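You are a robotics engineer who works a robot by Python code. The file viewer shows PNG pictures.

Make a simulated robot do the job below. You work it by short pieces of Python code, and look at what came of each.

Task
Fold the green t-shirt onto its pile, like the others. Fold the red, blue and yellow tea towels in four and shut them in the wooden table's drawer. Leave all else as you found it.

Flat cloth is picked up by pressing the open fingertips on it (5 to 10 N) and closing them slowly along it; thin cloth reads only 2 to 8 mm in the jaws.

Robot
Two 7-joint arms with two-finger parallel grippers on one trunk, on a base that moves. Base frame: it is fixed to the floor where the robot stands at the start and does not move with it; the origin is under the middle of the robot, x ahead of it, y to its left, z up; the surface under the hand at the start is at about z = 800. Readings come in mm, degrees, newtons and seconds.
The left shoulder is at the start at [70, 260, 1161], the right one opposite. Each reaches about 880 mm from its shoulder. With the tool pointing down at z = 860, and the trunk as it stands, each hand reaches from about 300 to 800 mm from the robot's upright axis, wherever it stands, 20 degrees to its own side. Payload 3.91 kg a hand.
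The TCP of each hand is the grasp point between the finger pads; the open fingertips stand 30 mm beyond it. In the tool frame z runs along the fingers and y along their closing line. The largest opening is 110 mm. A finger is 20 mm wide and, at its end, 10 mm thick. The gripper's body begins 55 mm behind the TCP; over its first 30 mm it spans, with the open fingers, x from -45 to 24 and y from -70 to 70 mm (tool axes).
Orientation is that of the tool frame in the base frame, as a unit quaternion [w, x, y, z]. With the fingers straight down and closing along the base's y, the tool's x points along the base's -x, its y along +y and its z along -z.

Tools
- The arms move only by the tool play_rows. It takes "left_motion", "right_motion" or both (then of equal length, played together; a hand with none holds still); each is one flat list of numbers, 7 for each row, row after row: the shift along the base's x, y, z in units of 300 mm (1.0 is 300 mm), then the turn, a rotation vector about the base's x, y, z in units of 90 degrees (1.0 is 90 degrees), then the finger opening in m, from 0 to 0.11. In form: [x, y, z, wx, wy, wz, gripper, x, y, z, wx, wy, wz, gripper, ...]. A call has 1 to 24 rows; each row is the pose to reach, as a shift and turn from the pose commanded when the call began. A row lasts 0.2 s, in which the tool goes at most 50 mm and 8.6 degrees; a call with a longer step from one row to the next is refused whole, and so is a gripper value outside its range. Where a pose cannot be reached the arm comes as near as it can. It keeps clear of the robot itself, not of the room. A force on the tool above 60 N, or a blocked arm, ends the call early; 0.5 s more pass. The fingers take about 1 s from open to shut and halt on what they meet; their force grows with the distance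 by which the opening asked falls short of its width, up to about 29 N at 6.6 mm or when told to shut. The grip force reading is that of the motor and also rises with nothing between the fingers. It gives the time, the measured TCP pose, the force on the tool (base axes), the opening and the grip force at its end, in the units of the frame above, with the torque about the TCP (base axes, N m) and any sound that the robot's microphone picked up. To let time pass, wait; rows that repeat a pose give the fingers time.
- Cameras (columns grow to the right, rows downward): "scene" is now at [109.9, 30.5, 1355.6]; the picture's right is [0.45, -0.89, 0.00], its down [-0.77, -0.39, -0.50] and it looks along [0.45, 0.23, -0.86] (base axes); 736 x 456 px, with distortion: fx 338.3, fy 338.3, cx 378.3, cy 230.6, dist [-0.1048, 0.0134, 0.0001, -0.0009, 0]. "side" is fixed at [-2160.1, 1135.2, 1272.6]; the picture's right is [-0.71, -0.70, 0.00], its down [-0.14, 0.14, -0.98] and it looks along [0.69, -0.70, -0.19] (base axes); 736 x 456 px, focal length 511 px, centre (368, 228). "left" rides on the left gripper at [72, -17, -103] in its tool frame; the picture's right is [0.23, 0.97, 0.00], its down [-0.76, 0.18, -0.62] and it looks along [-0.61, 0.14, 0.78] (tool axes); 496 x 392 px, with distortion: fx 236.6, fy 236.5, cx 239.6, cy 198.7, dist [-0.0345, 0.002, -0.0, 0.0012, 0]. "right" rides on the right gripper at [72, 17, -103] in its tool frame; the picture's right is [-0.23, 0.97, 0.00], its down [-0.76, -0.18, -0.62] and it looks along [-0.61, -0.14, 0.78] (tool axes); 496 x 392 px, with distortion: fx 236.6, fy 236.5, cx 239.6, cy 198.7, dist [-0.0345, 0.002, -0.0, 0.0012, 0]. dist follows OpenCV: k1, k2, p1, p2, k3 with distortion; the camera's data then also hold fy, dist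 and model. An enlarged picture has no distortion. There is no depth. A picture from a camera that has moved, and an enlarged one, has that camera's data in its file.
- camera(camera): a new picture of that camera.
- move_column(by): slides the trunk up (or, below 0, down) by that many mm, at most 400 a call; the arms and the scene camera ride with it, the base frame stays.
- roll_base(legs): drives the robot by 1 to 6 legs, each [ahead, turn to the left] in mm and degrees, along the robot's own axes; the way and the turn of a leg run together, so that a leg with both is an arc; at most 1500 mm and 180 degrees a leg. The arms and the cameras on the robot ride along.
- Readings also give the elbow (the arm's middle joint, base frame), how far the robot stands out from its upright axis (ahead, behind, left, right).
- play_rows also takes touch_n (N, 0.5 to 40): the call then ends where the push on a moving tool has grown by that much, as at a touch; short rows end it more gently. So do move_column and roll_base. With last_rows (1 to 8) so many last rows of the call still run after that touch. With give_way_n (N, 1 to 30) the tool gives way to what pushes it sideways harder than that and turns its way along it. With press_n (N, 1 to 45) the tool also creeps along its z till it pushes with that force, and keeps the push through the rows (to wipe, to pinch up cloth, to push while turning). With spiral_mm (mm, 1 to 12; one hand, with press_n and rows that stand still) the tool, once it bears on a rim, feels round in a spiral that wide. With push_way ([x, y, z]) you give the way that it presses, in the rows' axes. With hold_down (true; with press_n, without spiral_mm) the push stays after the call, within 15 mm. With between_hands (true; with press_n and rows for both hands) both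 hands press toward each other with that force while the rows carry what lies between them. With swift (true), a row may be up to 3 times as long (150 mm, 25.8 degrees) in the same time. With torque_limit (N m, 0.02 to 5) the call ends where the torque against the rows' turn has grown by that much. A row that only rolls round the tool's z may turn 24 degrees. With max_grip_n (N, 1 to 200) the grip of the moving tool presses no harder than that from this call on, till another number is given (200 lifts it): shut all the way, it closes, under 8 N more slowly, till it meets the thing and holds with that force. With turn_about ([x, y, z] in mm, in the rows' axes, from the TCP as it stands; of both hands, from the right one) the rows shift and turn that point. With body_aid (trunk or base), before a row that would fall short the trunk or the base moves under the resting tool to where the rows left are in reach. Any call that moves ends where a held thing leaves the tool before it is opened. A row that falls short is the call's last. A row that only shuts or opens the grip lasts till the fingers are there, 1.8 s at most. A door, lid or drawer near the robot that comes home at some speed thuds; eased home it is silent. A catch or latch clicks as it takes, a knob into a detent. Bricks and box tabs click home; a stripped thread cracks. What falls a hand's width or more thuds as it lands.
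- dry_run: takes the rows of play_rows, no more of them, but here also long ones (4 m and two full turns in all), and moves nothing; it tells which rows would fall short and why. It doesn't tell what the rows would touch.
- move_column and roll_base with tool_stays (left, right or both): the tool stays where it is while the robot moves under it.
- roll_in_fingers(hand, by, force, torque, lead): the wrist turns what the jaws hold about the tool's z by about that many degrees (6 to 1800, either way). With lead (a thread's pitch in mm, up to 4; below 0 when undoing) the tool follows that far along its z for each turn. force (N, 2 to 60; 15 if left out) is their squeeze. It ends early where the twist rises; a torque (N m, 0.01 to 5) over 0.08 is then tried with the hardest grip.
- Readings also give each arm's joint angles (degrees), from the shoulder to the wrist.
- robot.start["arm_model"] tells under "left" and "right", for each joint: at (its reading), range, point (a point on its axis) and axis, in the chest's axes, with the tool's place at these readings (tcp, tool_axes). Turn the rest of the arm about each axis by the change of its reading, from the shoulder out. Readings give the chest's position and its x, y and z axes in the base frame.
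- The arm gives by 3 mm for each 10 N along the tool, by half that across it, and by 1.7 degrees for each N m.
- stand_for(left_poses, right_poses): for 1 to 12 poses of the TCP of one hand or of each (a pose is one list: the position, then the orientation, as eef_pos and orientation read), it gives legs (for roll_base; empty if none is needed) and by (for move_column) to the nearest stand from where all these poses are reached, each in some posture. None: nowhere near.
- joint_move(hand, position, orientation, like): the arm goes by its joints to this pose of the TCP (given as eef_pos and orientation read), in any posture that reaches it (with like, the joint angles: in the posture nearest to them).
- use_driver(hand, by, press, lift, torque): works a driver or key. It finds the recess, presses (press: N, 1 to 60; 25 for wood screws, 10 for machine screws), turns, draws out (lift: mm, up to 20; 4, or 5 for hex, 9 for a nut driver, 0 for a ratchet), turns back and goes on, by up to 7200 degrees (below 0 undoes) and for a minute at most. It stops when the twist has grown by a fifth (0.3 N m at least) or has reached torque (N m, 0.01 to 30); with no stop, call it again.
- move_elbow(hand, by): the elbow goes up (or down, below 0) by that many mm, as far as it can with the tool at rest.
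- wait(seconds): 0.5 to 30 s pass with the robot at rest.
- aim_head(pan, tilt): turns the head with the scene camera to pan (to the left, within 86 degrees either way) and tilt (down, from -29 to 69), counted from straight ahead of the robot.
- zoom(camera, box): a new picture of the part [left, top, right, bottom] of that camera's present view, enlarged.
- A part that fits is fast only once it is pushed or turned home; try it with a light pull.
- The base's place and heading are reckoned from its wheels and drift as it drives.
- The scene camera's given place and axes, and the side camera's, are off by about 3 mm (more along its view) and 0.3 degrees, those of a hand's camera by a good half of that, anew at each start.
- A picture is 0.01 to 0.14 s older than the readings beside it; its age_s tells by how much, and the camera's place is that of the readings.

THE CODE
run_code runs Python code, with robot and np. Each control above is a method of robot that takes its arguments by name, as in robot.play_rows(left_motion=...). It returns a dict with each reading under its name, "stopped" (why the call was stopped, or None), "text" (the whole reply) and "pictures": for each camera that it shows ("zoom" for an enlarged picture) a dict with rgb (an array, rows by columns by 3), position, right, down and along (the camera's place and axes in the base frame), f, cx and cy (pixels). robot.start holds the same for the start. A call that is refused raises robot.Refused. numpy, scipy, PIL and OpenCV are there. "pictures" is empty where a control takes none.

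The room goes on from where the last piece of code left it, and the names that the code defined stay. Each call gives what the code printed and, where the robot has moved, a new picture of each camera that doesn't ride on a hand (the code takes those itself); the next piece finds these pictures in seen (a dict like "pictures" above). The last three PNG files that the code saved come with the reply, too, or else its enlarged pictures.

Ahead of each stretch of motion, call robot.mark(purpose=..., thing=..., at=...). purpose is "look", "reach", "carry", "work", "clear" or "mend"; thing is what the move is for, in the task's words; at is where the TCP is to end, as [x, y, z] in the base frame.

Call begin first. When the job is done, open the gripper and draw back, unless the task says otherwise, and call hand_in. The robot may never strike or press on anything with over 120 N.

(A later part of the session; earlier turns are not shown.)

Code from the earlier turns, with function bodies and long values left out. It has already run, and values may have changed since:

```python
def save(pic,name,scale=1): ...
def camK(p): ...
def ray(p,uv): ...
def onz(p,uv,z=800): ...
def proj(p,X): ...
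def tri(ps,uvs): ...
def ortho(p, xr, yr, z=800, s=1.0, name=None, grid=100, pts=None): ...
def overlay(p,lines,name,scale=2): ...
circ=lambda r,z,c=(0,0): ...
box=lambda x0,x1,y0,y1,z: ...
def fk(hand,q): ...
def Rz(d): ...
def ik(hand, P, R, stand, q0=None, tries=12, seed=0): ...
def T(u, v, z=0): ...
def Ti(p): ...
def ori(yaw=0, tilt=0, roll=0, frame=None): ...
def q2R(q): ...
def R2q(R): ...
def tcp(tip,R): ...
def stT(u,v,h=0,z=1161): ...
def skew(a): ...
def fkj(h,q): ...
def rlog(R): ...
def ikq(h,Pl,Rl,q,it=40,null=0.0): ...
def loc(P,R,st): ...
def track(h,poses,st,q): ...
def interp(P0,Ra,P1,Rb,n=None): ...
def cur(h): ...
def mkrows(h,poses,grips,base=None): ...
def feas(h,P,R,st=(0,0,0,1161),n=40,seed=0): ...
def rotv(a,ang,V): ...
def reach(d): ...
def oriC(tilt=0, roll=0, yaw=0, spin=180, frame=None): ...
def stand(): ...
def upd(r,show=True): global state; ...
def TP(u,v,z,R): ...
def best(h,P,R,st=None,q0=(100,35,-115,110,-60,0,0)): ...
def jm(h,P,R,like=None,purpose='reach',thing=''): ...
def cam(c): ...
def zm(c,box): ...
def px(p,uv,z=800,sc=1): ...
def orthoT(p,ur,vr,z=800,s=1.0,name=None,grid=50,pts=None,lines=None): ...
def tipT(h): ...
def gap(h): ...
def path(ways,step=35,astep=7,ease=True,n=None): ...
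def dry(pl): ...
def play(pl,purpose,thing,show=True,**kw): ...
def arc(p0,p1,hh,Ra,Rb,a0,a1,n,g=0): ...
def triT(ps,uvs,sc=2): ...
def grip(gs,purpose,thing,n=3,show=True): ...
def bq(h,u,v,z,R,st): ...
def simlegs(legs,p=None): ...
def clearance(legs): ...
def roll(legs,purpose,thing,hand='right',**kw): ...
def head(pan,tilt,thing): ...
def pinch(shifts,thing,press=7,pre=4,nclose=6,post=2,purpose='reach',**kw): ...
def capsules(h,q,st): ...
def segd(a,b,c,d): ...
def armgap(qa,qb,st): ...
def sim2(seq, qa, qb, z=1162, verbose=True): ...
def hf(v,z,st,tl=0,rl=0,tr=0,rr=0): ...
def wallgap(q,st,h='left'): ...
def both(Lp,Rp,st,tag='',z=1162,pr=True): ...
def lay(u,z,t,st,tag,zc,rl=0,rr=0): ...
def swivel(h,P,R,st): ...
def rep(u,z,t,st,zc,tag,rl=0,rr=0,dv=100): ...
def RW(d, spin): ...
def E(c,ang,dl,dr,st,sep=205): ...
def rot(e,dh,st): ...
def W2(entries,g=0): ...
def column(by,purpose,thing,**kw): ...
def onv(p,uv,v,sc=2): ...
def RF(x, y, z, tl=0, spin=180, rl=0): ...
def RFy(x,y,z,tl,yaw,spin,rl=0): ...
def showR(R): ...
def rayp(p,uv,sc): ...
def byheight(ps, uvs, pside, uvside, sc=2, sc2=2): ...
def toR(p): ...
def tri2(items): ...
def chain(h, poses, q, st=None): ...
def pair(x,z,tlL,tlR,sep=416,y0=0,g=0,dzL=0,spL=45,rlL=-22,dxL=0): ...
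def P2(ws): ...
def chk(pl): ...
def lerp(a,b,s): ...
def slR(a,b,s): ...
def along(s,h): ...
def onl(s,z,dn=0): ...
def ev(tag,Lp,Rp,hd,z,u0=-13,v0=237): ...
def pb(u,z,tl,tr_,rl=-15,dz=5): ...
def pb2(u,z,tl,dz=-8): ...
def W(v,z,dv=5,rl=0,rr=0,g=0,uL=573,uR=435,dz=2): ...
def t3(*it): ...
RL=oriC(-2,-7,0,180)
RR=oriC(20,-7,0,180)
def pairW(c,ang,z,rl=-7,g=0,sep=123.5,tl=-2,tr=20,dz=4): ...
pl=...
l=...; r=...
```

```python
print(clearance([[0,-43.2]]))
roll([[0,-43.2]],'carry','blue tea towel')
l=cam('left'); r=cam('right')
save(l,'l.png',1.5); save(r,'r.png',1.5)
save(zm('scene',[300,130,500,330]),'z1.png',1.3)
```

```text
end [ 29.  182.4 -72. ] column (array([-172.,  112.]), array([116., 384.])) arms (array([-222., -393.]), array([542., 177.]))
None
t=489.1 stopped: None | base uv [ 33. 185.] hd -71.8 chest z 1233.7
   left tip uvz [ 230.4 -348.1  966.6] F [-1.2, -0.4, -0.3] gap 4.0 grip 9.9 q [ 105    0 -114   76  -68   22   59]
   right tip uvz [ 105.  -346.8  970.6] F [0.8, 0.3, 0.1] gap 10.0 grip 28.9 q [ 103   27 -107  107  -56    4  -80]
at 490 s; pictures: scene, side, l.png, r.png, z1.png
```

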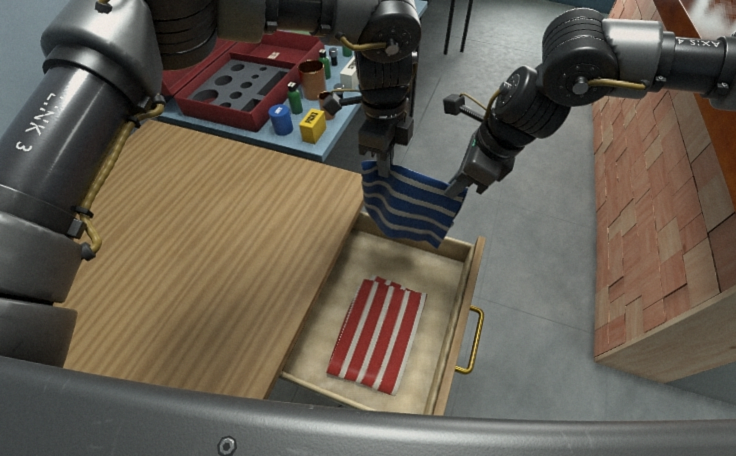

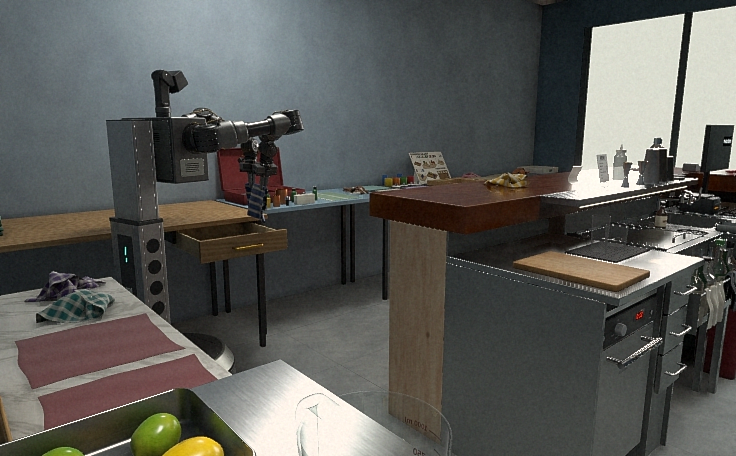

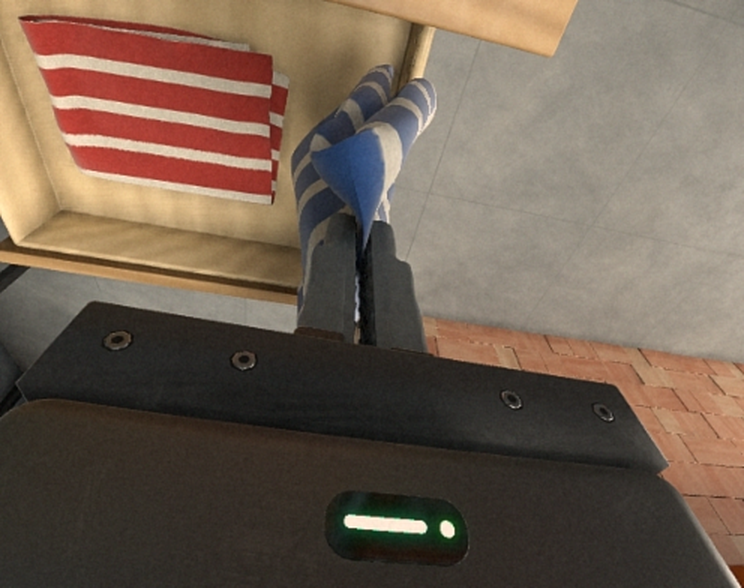

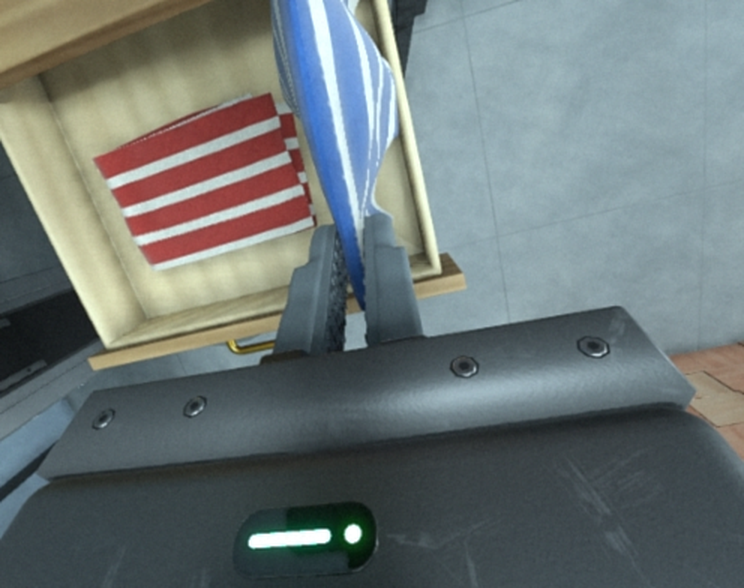

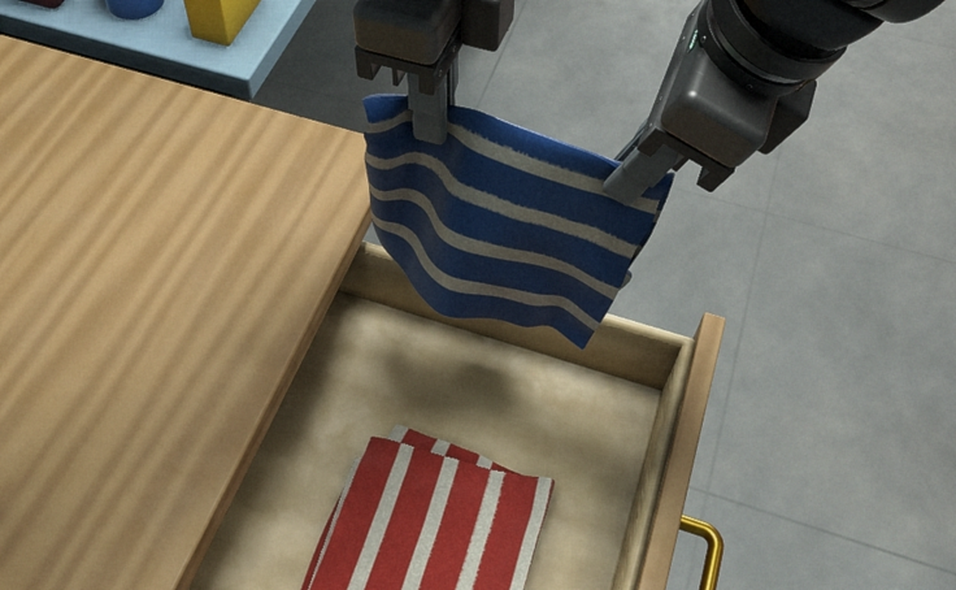

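```python
p=cam('scene')
orthoT(p,(-30,330),(-430,30),z=682,s=2,name='o.png',grid=50)
print('table corner',px(p,[(362,173)],801),'front edge',px(p,[(300,330)],801))
zs=zm('scene',[340,140,490,270]); save(zs,'z1.png',1)
zl=zm('left',[170,20,320,170]); save(zl,'z3.png',1)
```

```text
table corner [[ 339.2 -472.5  801. ]] front edge [[285.6 -56.2 801. ]]
at 490 s; pictures: o.png, z1.png, z3.png
```

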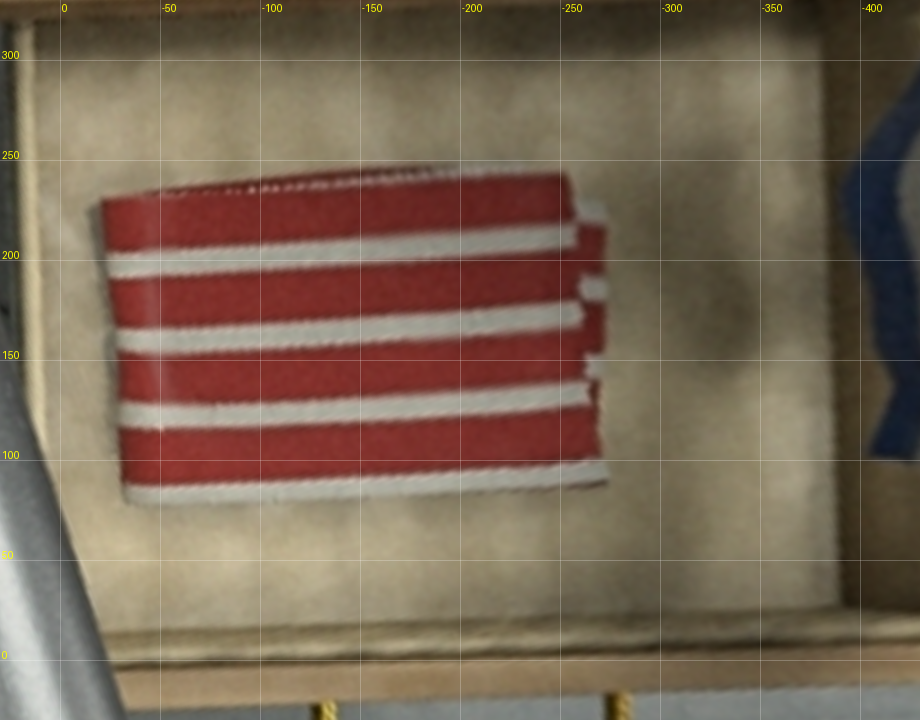

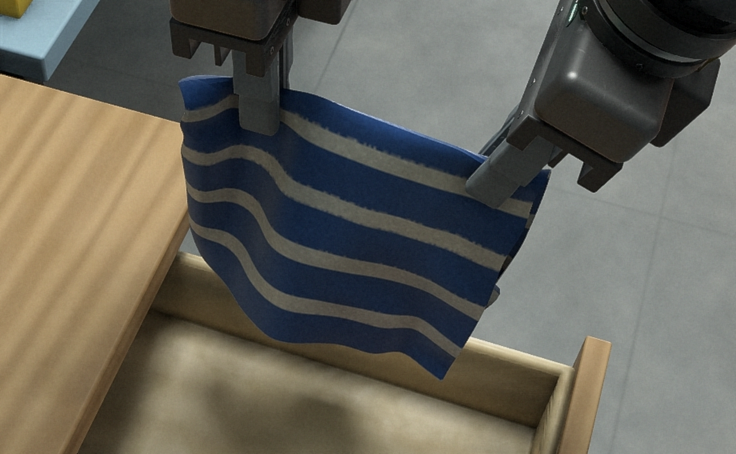

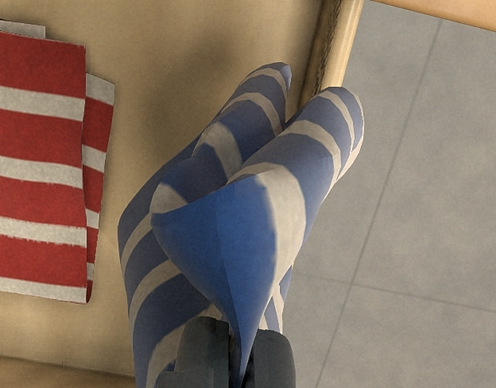

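```python
def DW(v,z,rl,g=0,uc=166): return pairW((uc,v),0.5,z,rl,g,sep=124,tl=1,tr=22,dz=3)
pl=path(P2([DW(-336,905,0),DW(-342,850,0),DW(-348,818,-3),DW(-322,778,-7),DW(-286,738,-11),DW(-258,712,-14)]),step=20,astep=6)
print(len(pl['left'][0]))
if chk(pl):
    play(pl,'carry','blue tea towel')
    l=cam('left'); r=cam('right')
    save(l,'l.png',1.5); save(r,'r.png',1.5)
    save(zm('scene',[310,200,500,400]),'z1.png',1.3)
```

```text
17
dry(17 rows): every row is in reach
t=493.6 stopped: None | base uv [ 33. 185.] hd -71.8 chest z 1234.2
   left tip uvz [ 228.1 -257.4  711.7] F [-0.7, -0.8, -0.1] gap 4.0 grip 10.2 q [  79    3 -126   91  -50  -25   69]
   right tip uvz [ 104.6 -258.7  714.7] F [0.3, 0.2, 0.3] gap 10.0 grip 29.5 q [  70   21 -120  106  -32  -42  -98]
   ["left joints allow a turn about the tool's z of: [250.0, -130.0]", "right joints allow a turn about the tool's z of: [360.0, -90.0]"]
at 494 s; pictures: scene, side, l.png, r.png, z1.png
```

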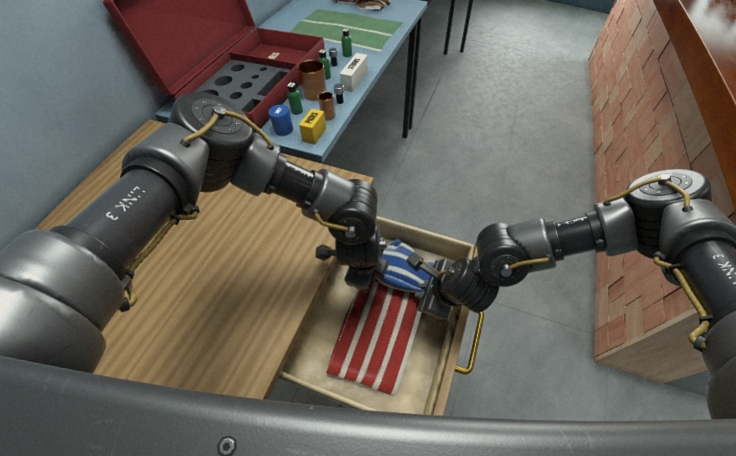

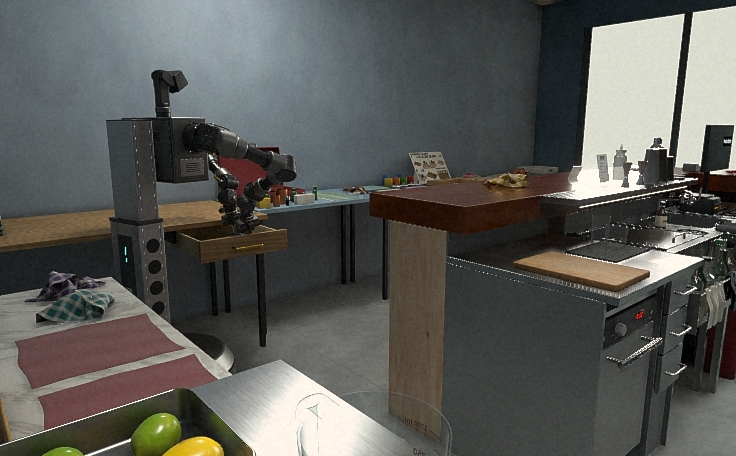

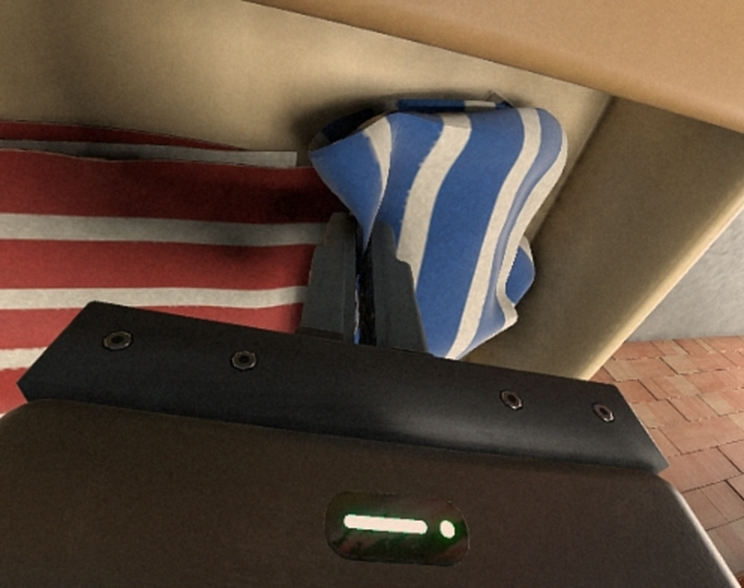

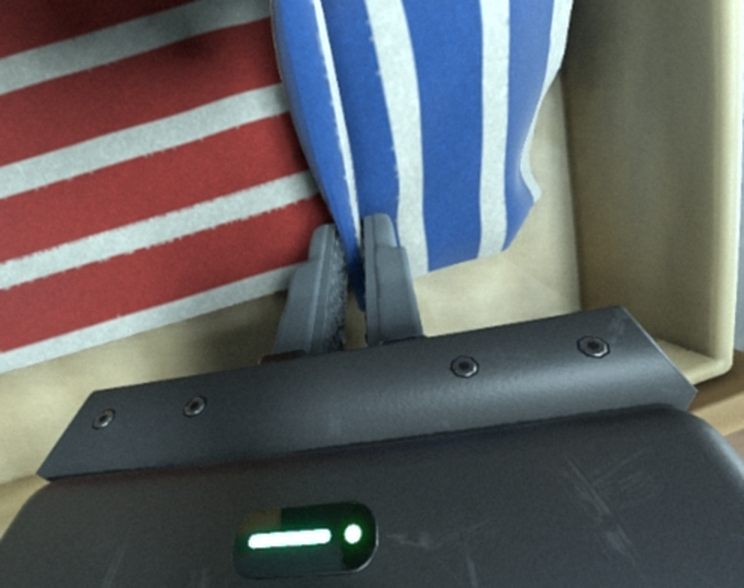

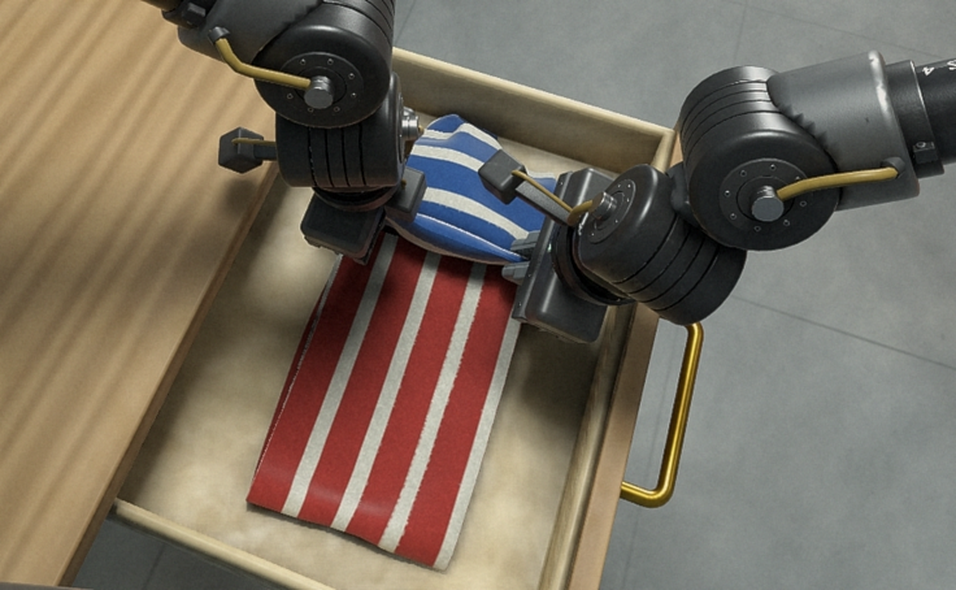

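```python
save(zm('left',[200,30,400,250]),'z3.png',2)
save(zm('right',[230,0,430,220]),'z2.png',2)
```

```text
at 494 s; pictures: z3.png, z2.png
```

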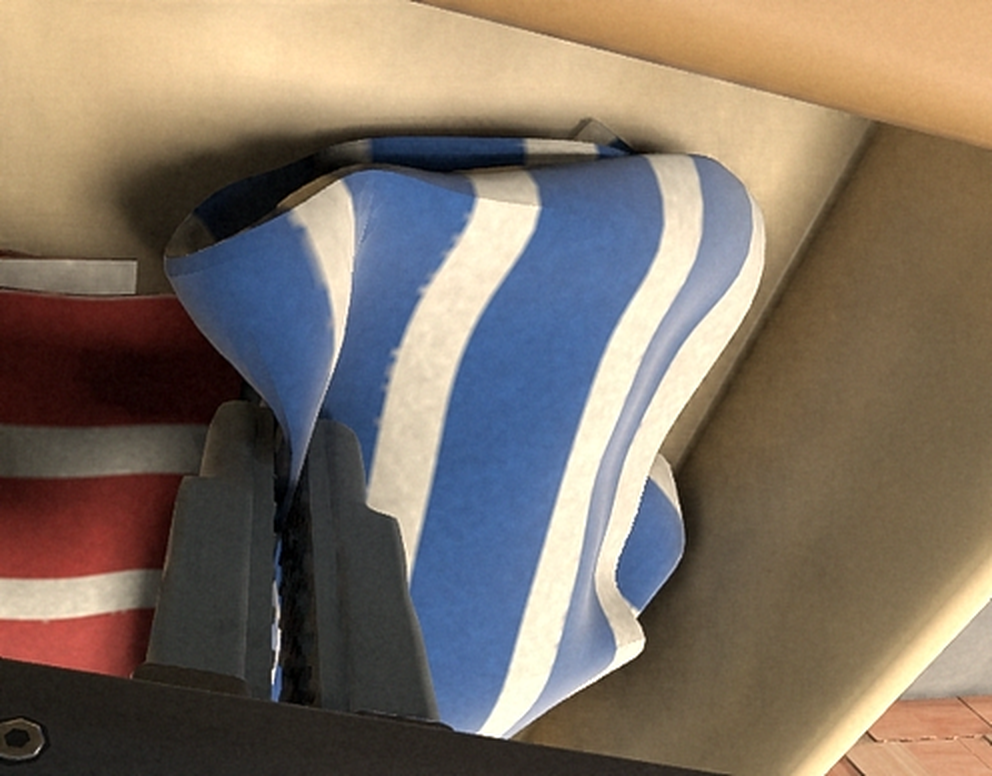

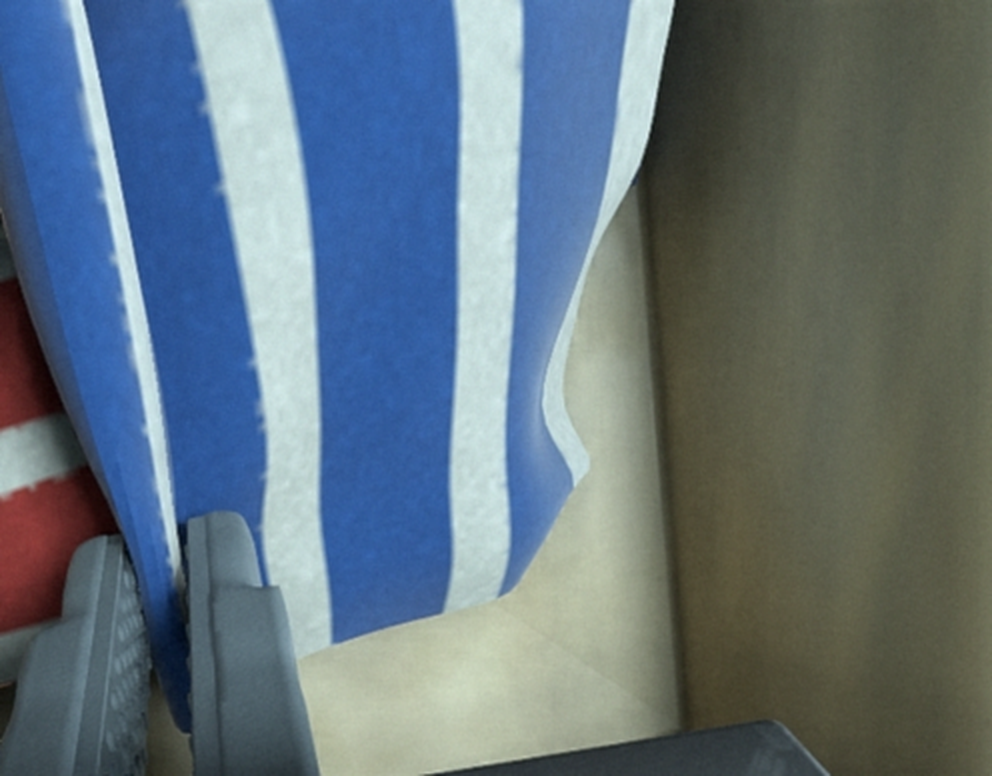

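```python
zl=zm('left',[200,30,400,250]); zr=zm('right',[230,0,430,220])
print('near corner',tri2([(zl,(645,648),2),(zr,(578,486),2)]))
print('stripe3 hem',tri2([(zl,(500,735),2),(zr,(503,597),2)]))
zs=zm('scene',[375,225,455,300]); save(zs,'z1.png',1.3)
save(zm('side',[190,190,290,260]),'z2.png',1.3)
```

```text
near corner (array([ 110.8, -424.8,  638.2]), [32.5, 32.5])
stripe3 hem (array([  77. , -380.6,  650.2]), [21.5, 21.5])
at 494 s; pictures: z1.png, z2.png
```

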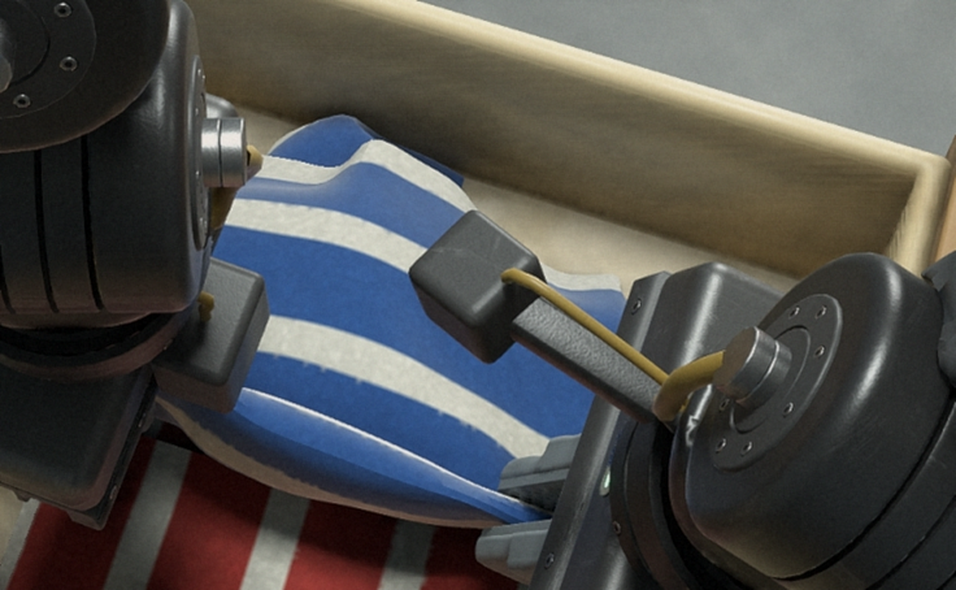

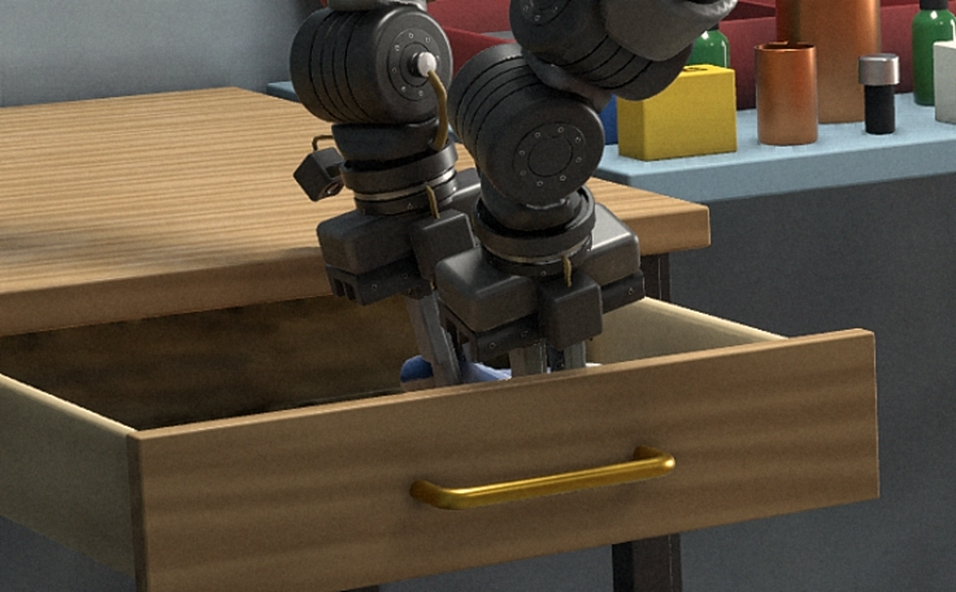

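```python
pl=path(P2([DW(-235,718,-14),DW(-208,712,-14)]),step=10,astep=6)
if chk(pl):
    play(pl,'carry','blue tea towel')
    zl=zm('left',[200,30,400,250]); zr=zm('right',[230,0,430,220])
    save(zl,'z3.png',2); save(zr,'z2.png',2)
    zs=zm('scene',[365,235,455,320]); save(zs,'z1.png',1.3)
```

```text
dry(8 rows): every row is in reach
t=495.6 stopped: None | base uv [ 33. 185.] hd -71.8 chest z 1234.2
   left tip uvz [ 228.7 -207.   711.8] F [-0.9, -0.7, -0.2] gap 4.0 grip 9.6 q [  77    5 -126  101  -53  -33   76]
   right tip uvz [ 103.9 -208.   715.6] F [0.6, 0.2, 0.6] gap 10.0 grip 28.9 q [  67   18 -120  112  -36  -51  -92]
   ["left joints allow a turn about the tool's z of: [250.0, -110.0]", "right joints allow a turn about the tool's z of: [360.0, -90.0]"]
at 496 s; pictures: scene, side, z3.png, z2.png, z1.png
```

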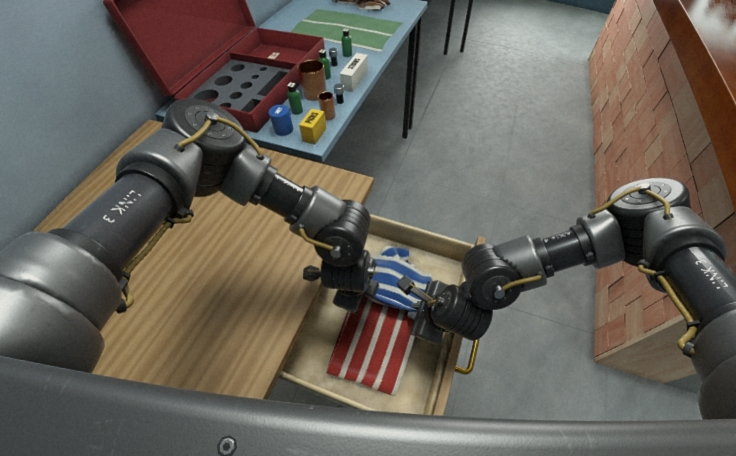

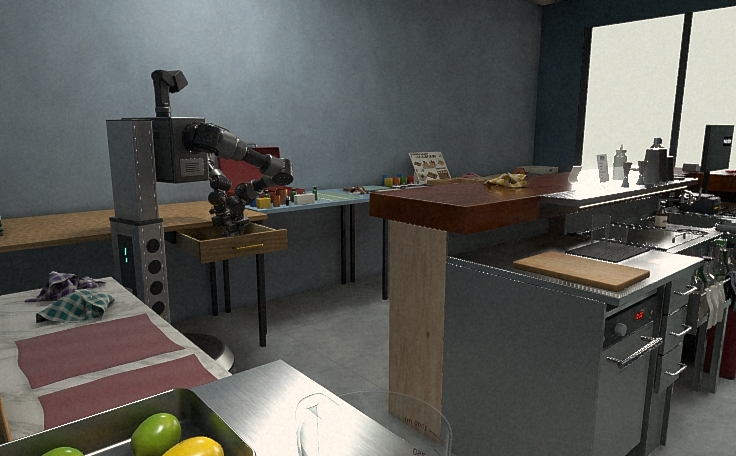

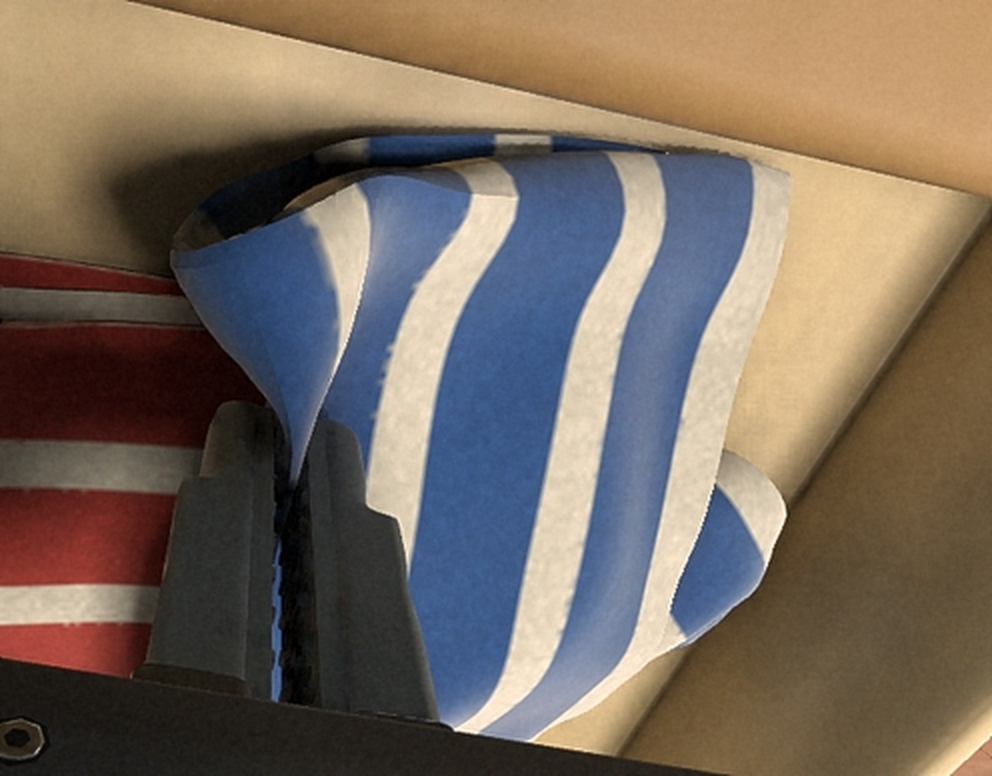

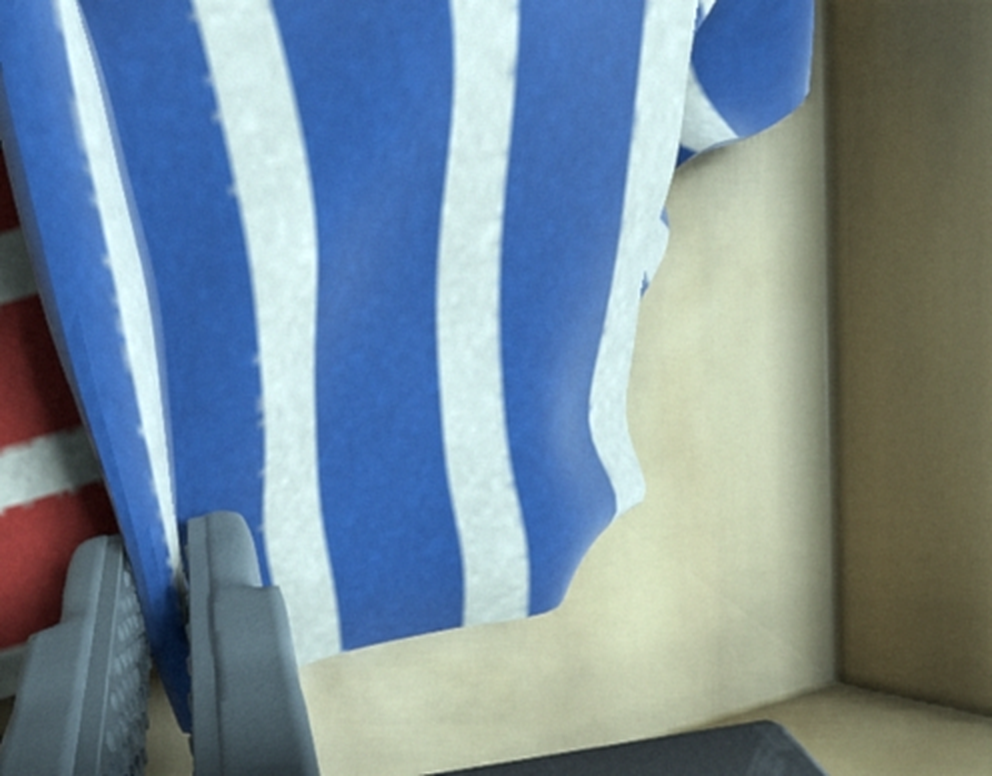

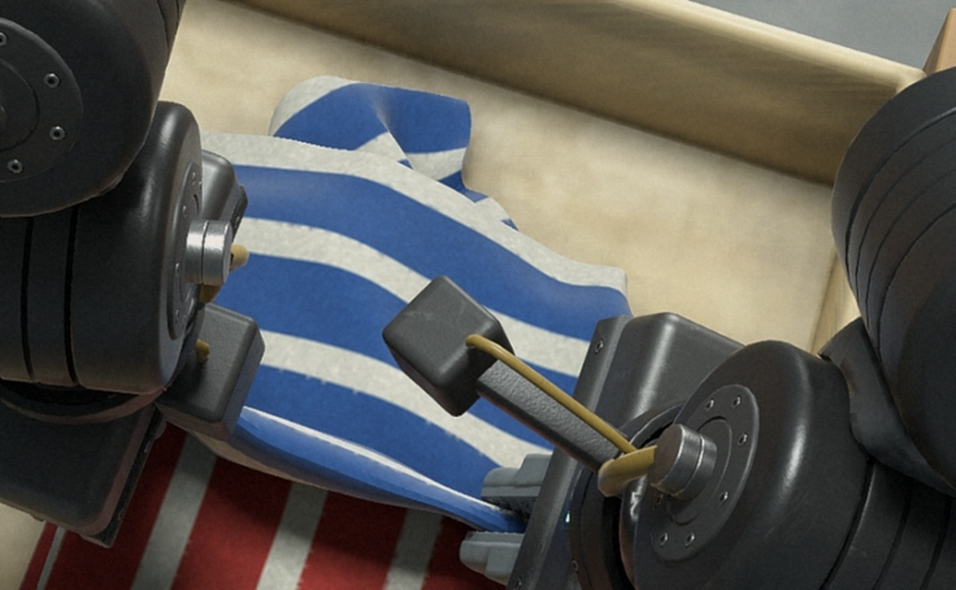

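```python
st=stand(); print(st)
s0=stT(33,185,-71.8,1234)
for (x,y,z,tl,yaw) in [(600,-20,1330,50,90),(600,-20,1330,50,70),(600,0,1330,60,80),(560,-20,1330,45,85),(620,-40,1320,55,75),(620,-40,1320,70,75)]:
    P,R=RFy(x,y,z,tl,yaw,180)
    print('R',(x,y,z,tl,yaw),bq('right',*P,R,s0))
for (x,y,z,tl,yaw) in [(600,-20,925,85,-60),(600,-20,925,85,-75),(600,-20,925,75,-70),(560,-20,925,80,-60),(620,-40,925,80,-45),(520,200,960,80,-50)]:
    P,R=RFy(x,y,z,tl,yaw,180)
    print('L',(x,y,z,tl,yaw),bq('left',*P,R,s0))
print([ (j.get('range')) for j in robot.start['arm_model']['left']['joints']] if 'joints' in robot.start['arm_model']['left'] else robot.start['arm_model']['left'].keys())
```

```text
(50.5, 181.2, -77.2, 1234.2)
R (600, -20, 1330, 50, 90) (np.float64(0.0), [124, 21, -99, 69, -47, 54, -97])
R (600, -20, 1330, 50, 70) (np.float64(0.0), [124, 26, -91, 85, -51, 29, -76])
R (600, 0, 1330, 60, 80) (np.float64(0.0), [116, 28, -87, 84, -41, 33, -83])
R (560, -20, 1330, 45, 85) (np.float64(0.0), [127, 24, -94, 82, -52, 45, -88])
R (620, -40, 1320, 55, 75) (np.float64(0.0), [119, 30, -91, 82, -46, 34, -84])
R (620, -40, 1320, 70, 75) (np.float64(0.0), [109, 37, -85, 91, -32, 26, -82])
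L (600, -20, 925, 85, -60) (np.float64(0.0), [59, 31, -100, 93, 20, -1, -118])
L (600, -20, 925, 85, -75) (np.float64(0.0), [62, 29, -99, 82, 12, 21, -114])
L (600, -20, 925, 75, -70) (np.float64(0.0), [66, 31, -98, 91, 2, 6, -113])
L (560, -20, 925, 80, -60) (np.float64(0.0), [58, 34, -98, 103, 15, -10, -121])
L (620, -40, 925, 80, -45) (np.float64(0.0), [63, 24, -106, 97, 28, -26, -116])
L (520, 200, 960, 80, -50) (np.float64(0.0), [48, 66, -87, 119, 15, -1, -122])
dict_keys(['at', 'range', 'point', 'axis', 'slides', 'tcp', 'tool_axes'])
at 496 s; pictures: none, as the robot has not moved
```

```python
def G(pr,g): return (pr[0],pr[1],g)
Lw=RFy(500,240,980,78,-55,0)
Rh=RFy(600,-20,1335,55,82,180)
pl=path(P2([
 (((228,-207,716),oriC(1,-14,0,180),30),((104,-210,722),oriC(22,-14,0,180),0)),
 (((232,-195,790),oriC(0,-14,0,180),30),((112,-235,790),oriC(24,-12,0,180),0)),
 (((300,-180,900),oriC(-20,-20,0,180),40),((135,-290,930),oriC(32,-8,2,180),0)),
 (G(Lw,46),G(Rh,0)),
]),step=40,astep=7.5)
print(len(pl['left'][0]))
if chk(pl):
    play(pl,'mend','blue tea towel')
```

```text
20
dry(20 rows): every row is in reach
t=500.8 stopped: None | base uv [ 33. 185.] hd -71.8 chest z 1233.4
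   left tip uvz [ 416.8 -215.4  980.8] F [1.0, 0.0, 0.3] gap 46.0 grip 0.1 q [  68   74 -108  120   16    8   63]
   right tip uvz [ 201.7 -391.3 1334.8] F [0.4, 0.3, 0.0] gap 10.0 grip 28.8 q [119  26 -88  78 -49  40 -89]
   ["left joints allow a turn about the tool's z of: [230.0, -110.0]", "right joints allow a turn about the tool's z of: [280.0, -120.0]"]
at 501 s; pictures: scene, side
```

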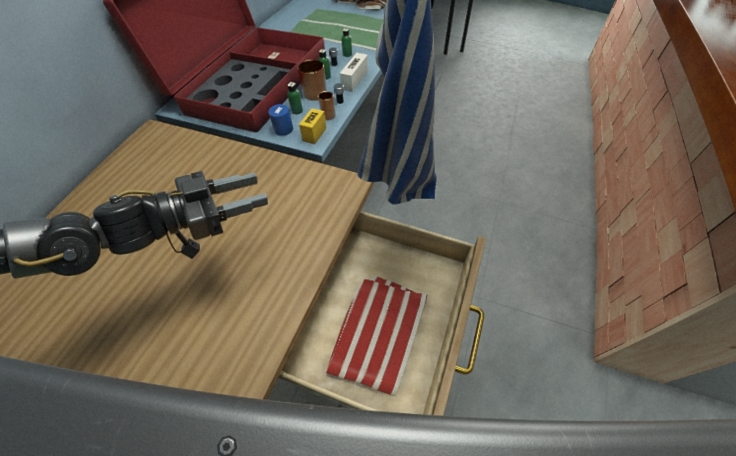

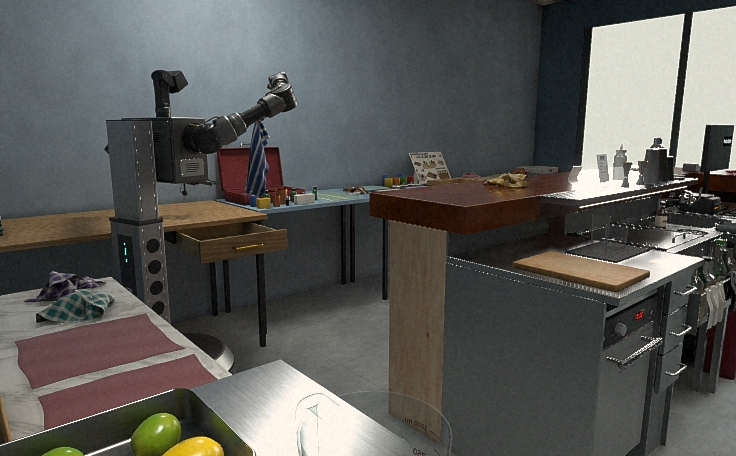

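```python
zs=zm('scene',[330,90,470,220]); save(zs,'z1.png',1.3)
zd=zm('side',[220,100,310,210]); save(zd,'z2.png',1.3)
l=cam('left'); save(l,'l.png',2)
```

```text
at 505 s; pictures: z1.png, z2.png, l.png
```

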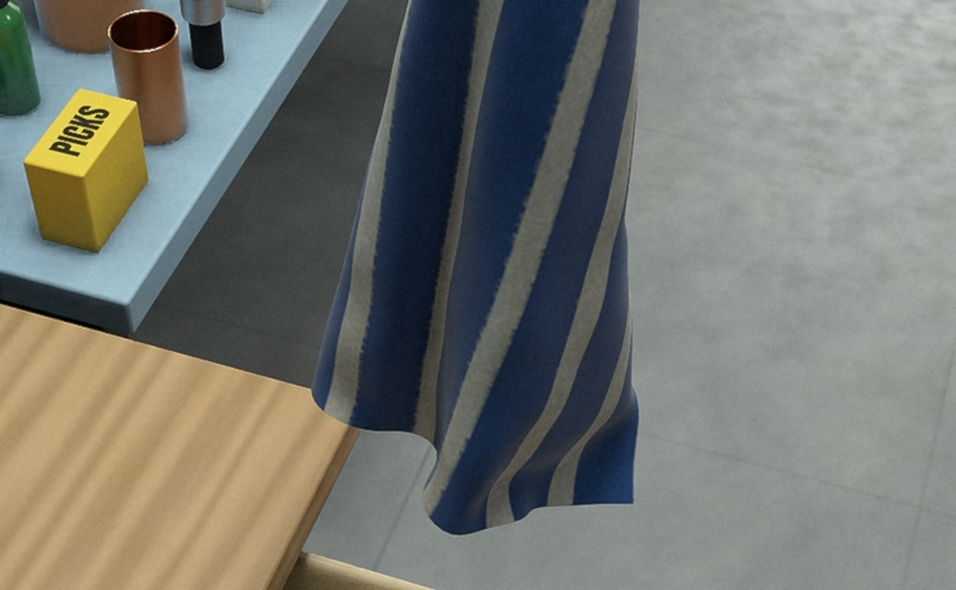

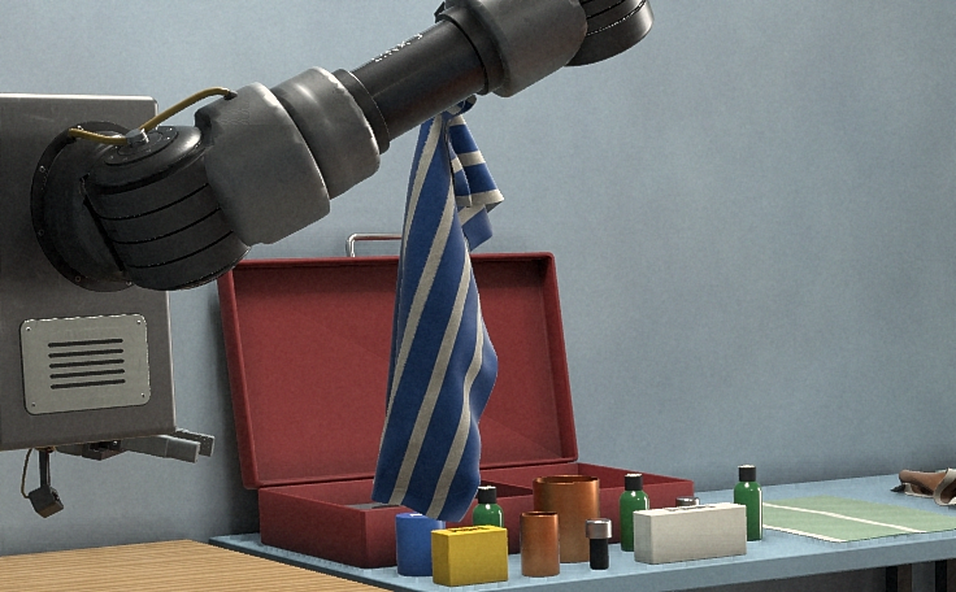

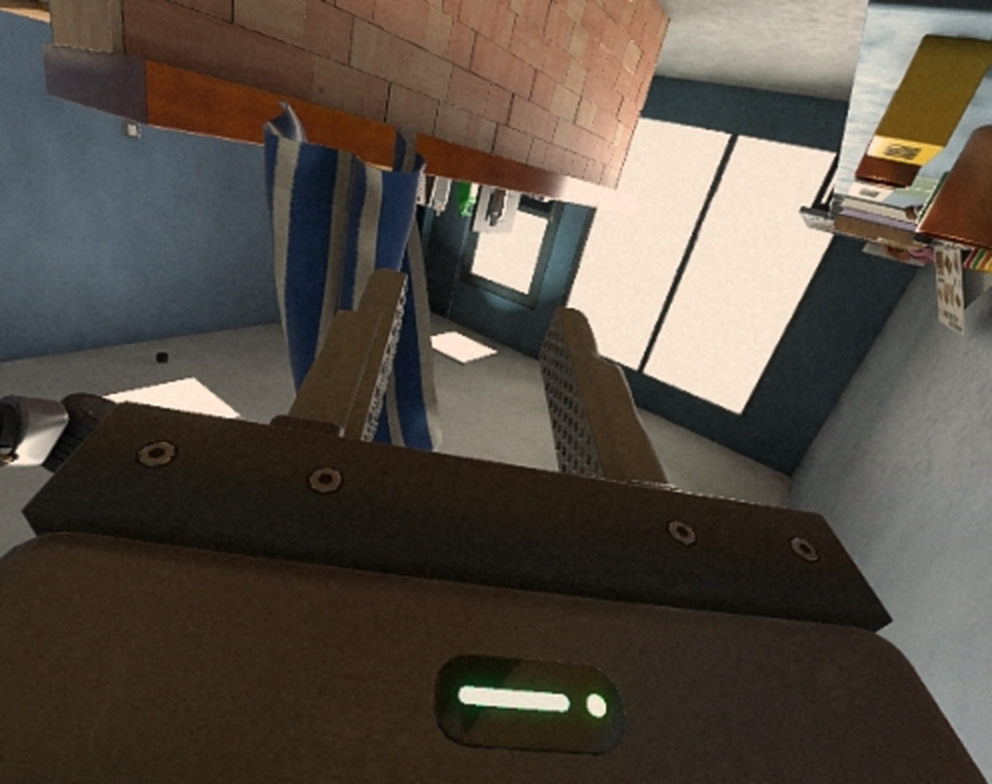

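```python
zl=zm('left',[115,35,235,125]); save(zl,'z3.png',2)
zd=zm('side',[235,165,285,205]); save(zd,'z2.png',1.3)
zs=zm('scene',[350,150,450,215]); save(zs,'z1.png',1.3)
```

```text
at 505 s; pictures: z3.png, z2.png, z1.png
```

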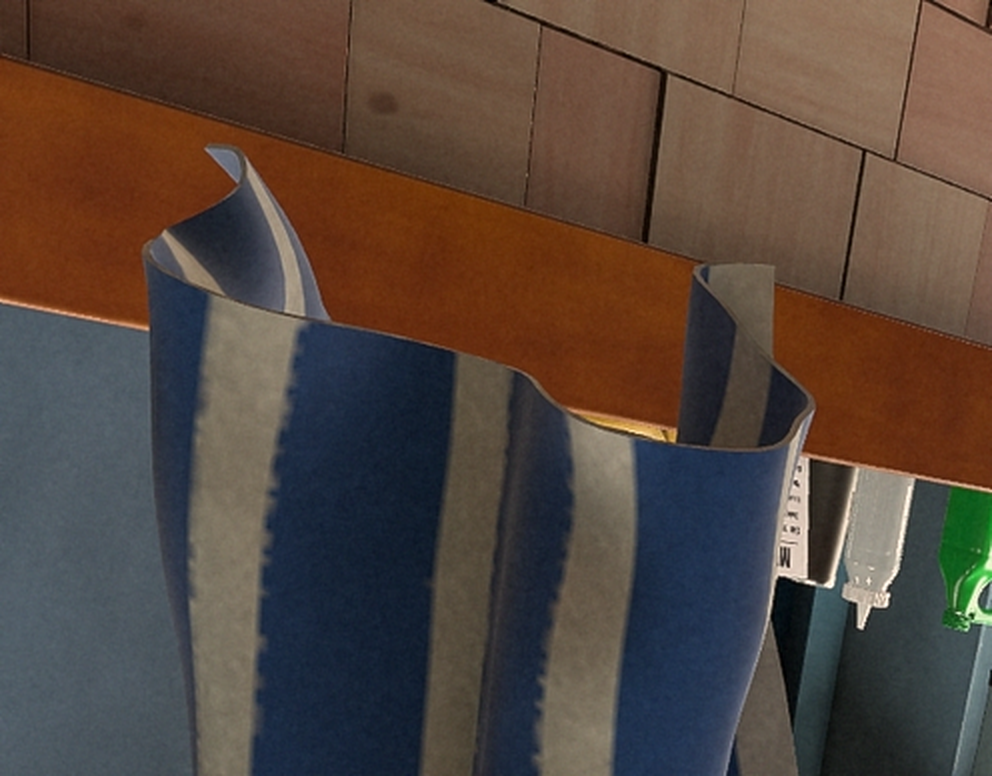

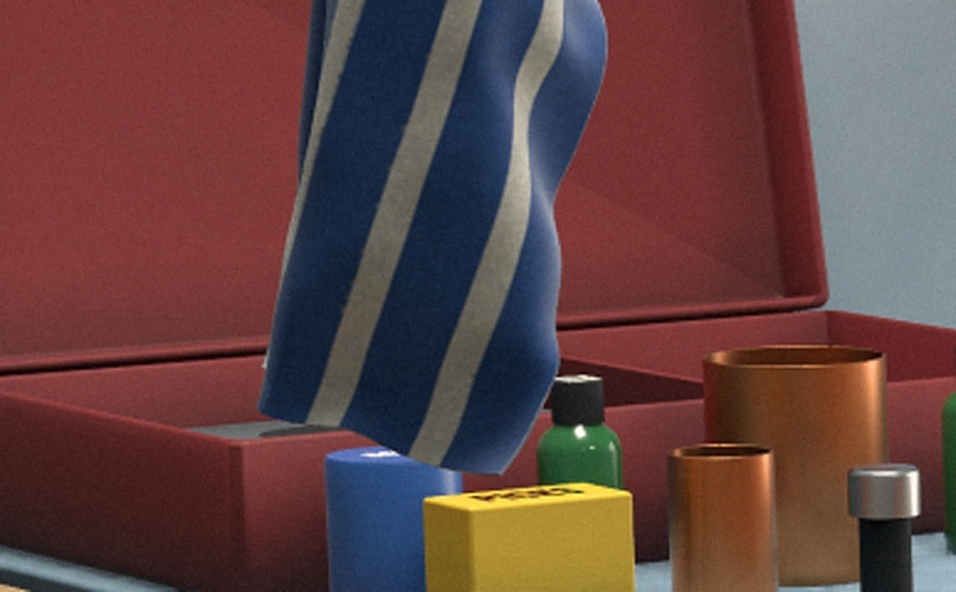

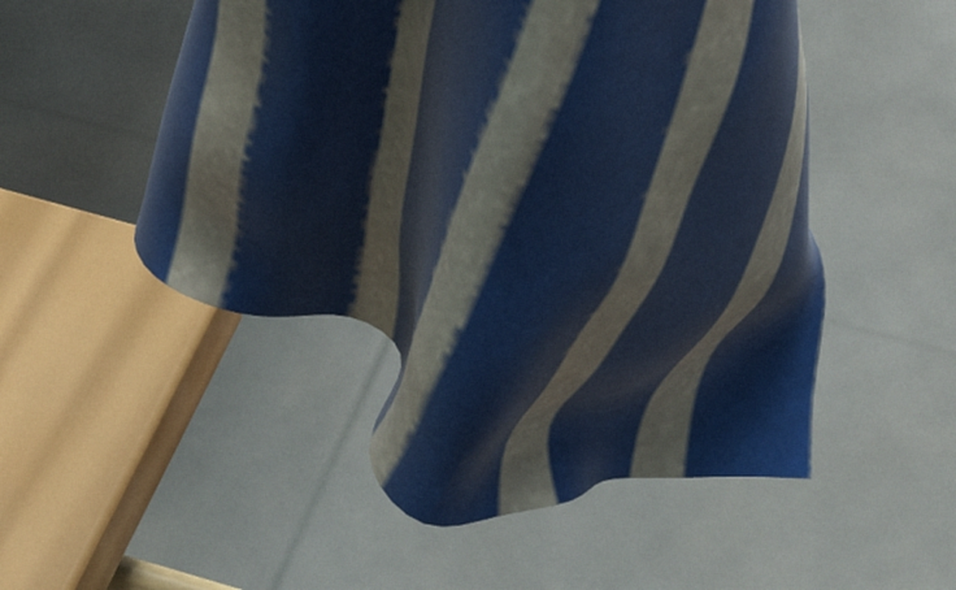

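```python
pts={}
for n,a,b,c in [('corner',(811,478),(205,150),(501,474)),('s1',(658,477),(246,165),(425,462)),('s2',(528,510),(166,232),(323,425))]:
    r3=tri2([(zs,a,1.3),(zl,b,2),(zd,c,1.3)]); r2=tri2([(zs,a,1.3),(zl,b,2)])
    print(n,r3,r2,toR(r2[0]))
print('grip',toR(tipT('right')))
for sp in (150,135,120):
    P,R=RF(640,-30,1340,48,sp); print(sp,bq('right',*P,R,s0))
```

```text
corner (array([ 120.1, -349.7,  923. ]), [1.9, 5.3, 5.9]) (array([ 121.7, -346.9,  928.1]), [0.4, 0.4]) [533.1 -82.4 928.1]
s1 (array([ 150.5, -336.3,  924.8]), [1.7, 4.9, 5.4]) (array([ 151.7, -333.9,  929.4]), [0.4, 0.4]) [530.1 -49.9 929.4]
s2 (array([ 170.6, -307.5,  938. ]), [1.6, 4.7, 5.2]) (array([ 171.6, -305.2,  942.4]), [0.4, 0.4]) [509.1 -22.  942.4]
grip [ 600.4  -20.3 1334.8]
150 (np.float64(0.0), [142, 1, -109, 82, -71, 6, 21])
135 (np.float64(0.0), [142, 1, -109, 82, -71, 6, 36])
120 (np.float64(0.0), [142, 1, -109, 82, -72, 6, 51])
at 505 s; pictures: none, as the robot has not moved
```

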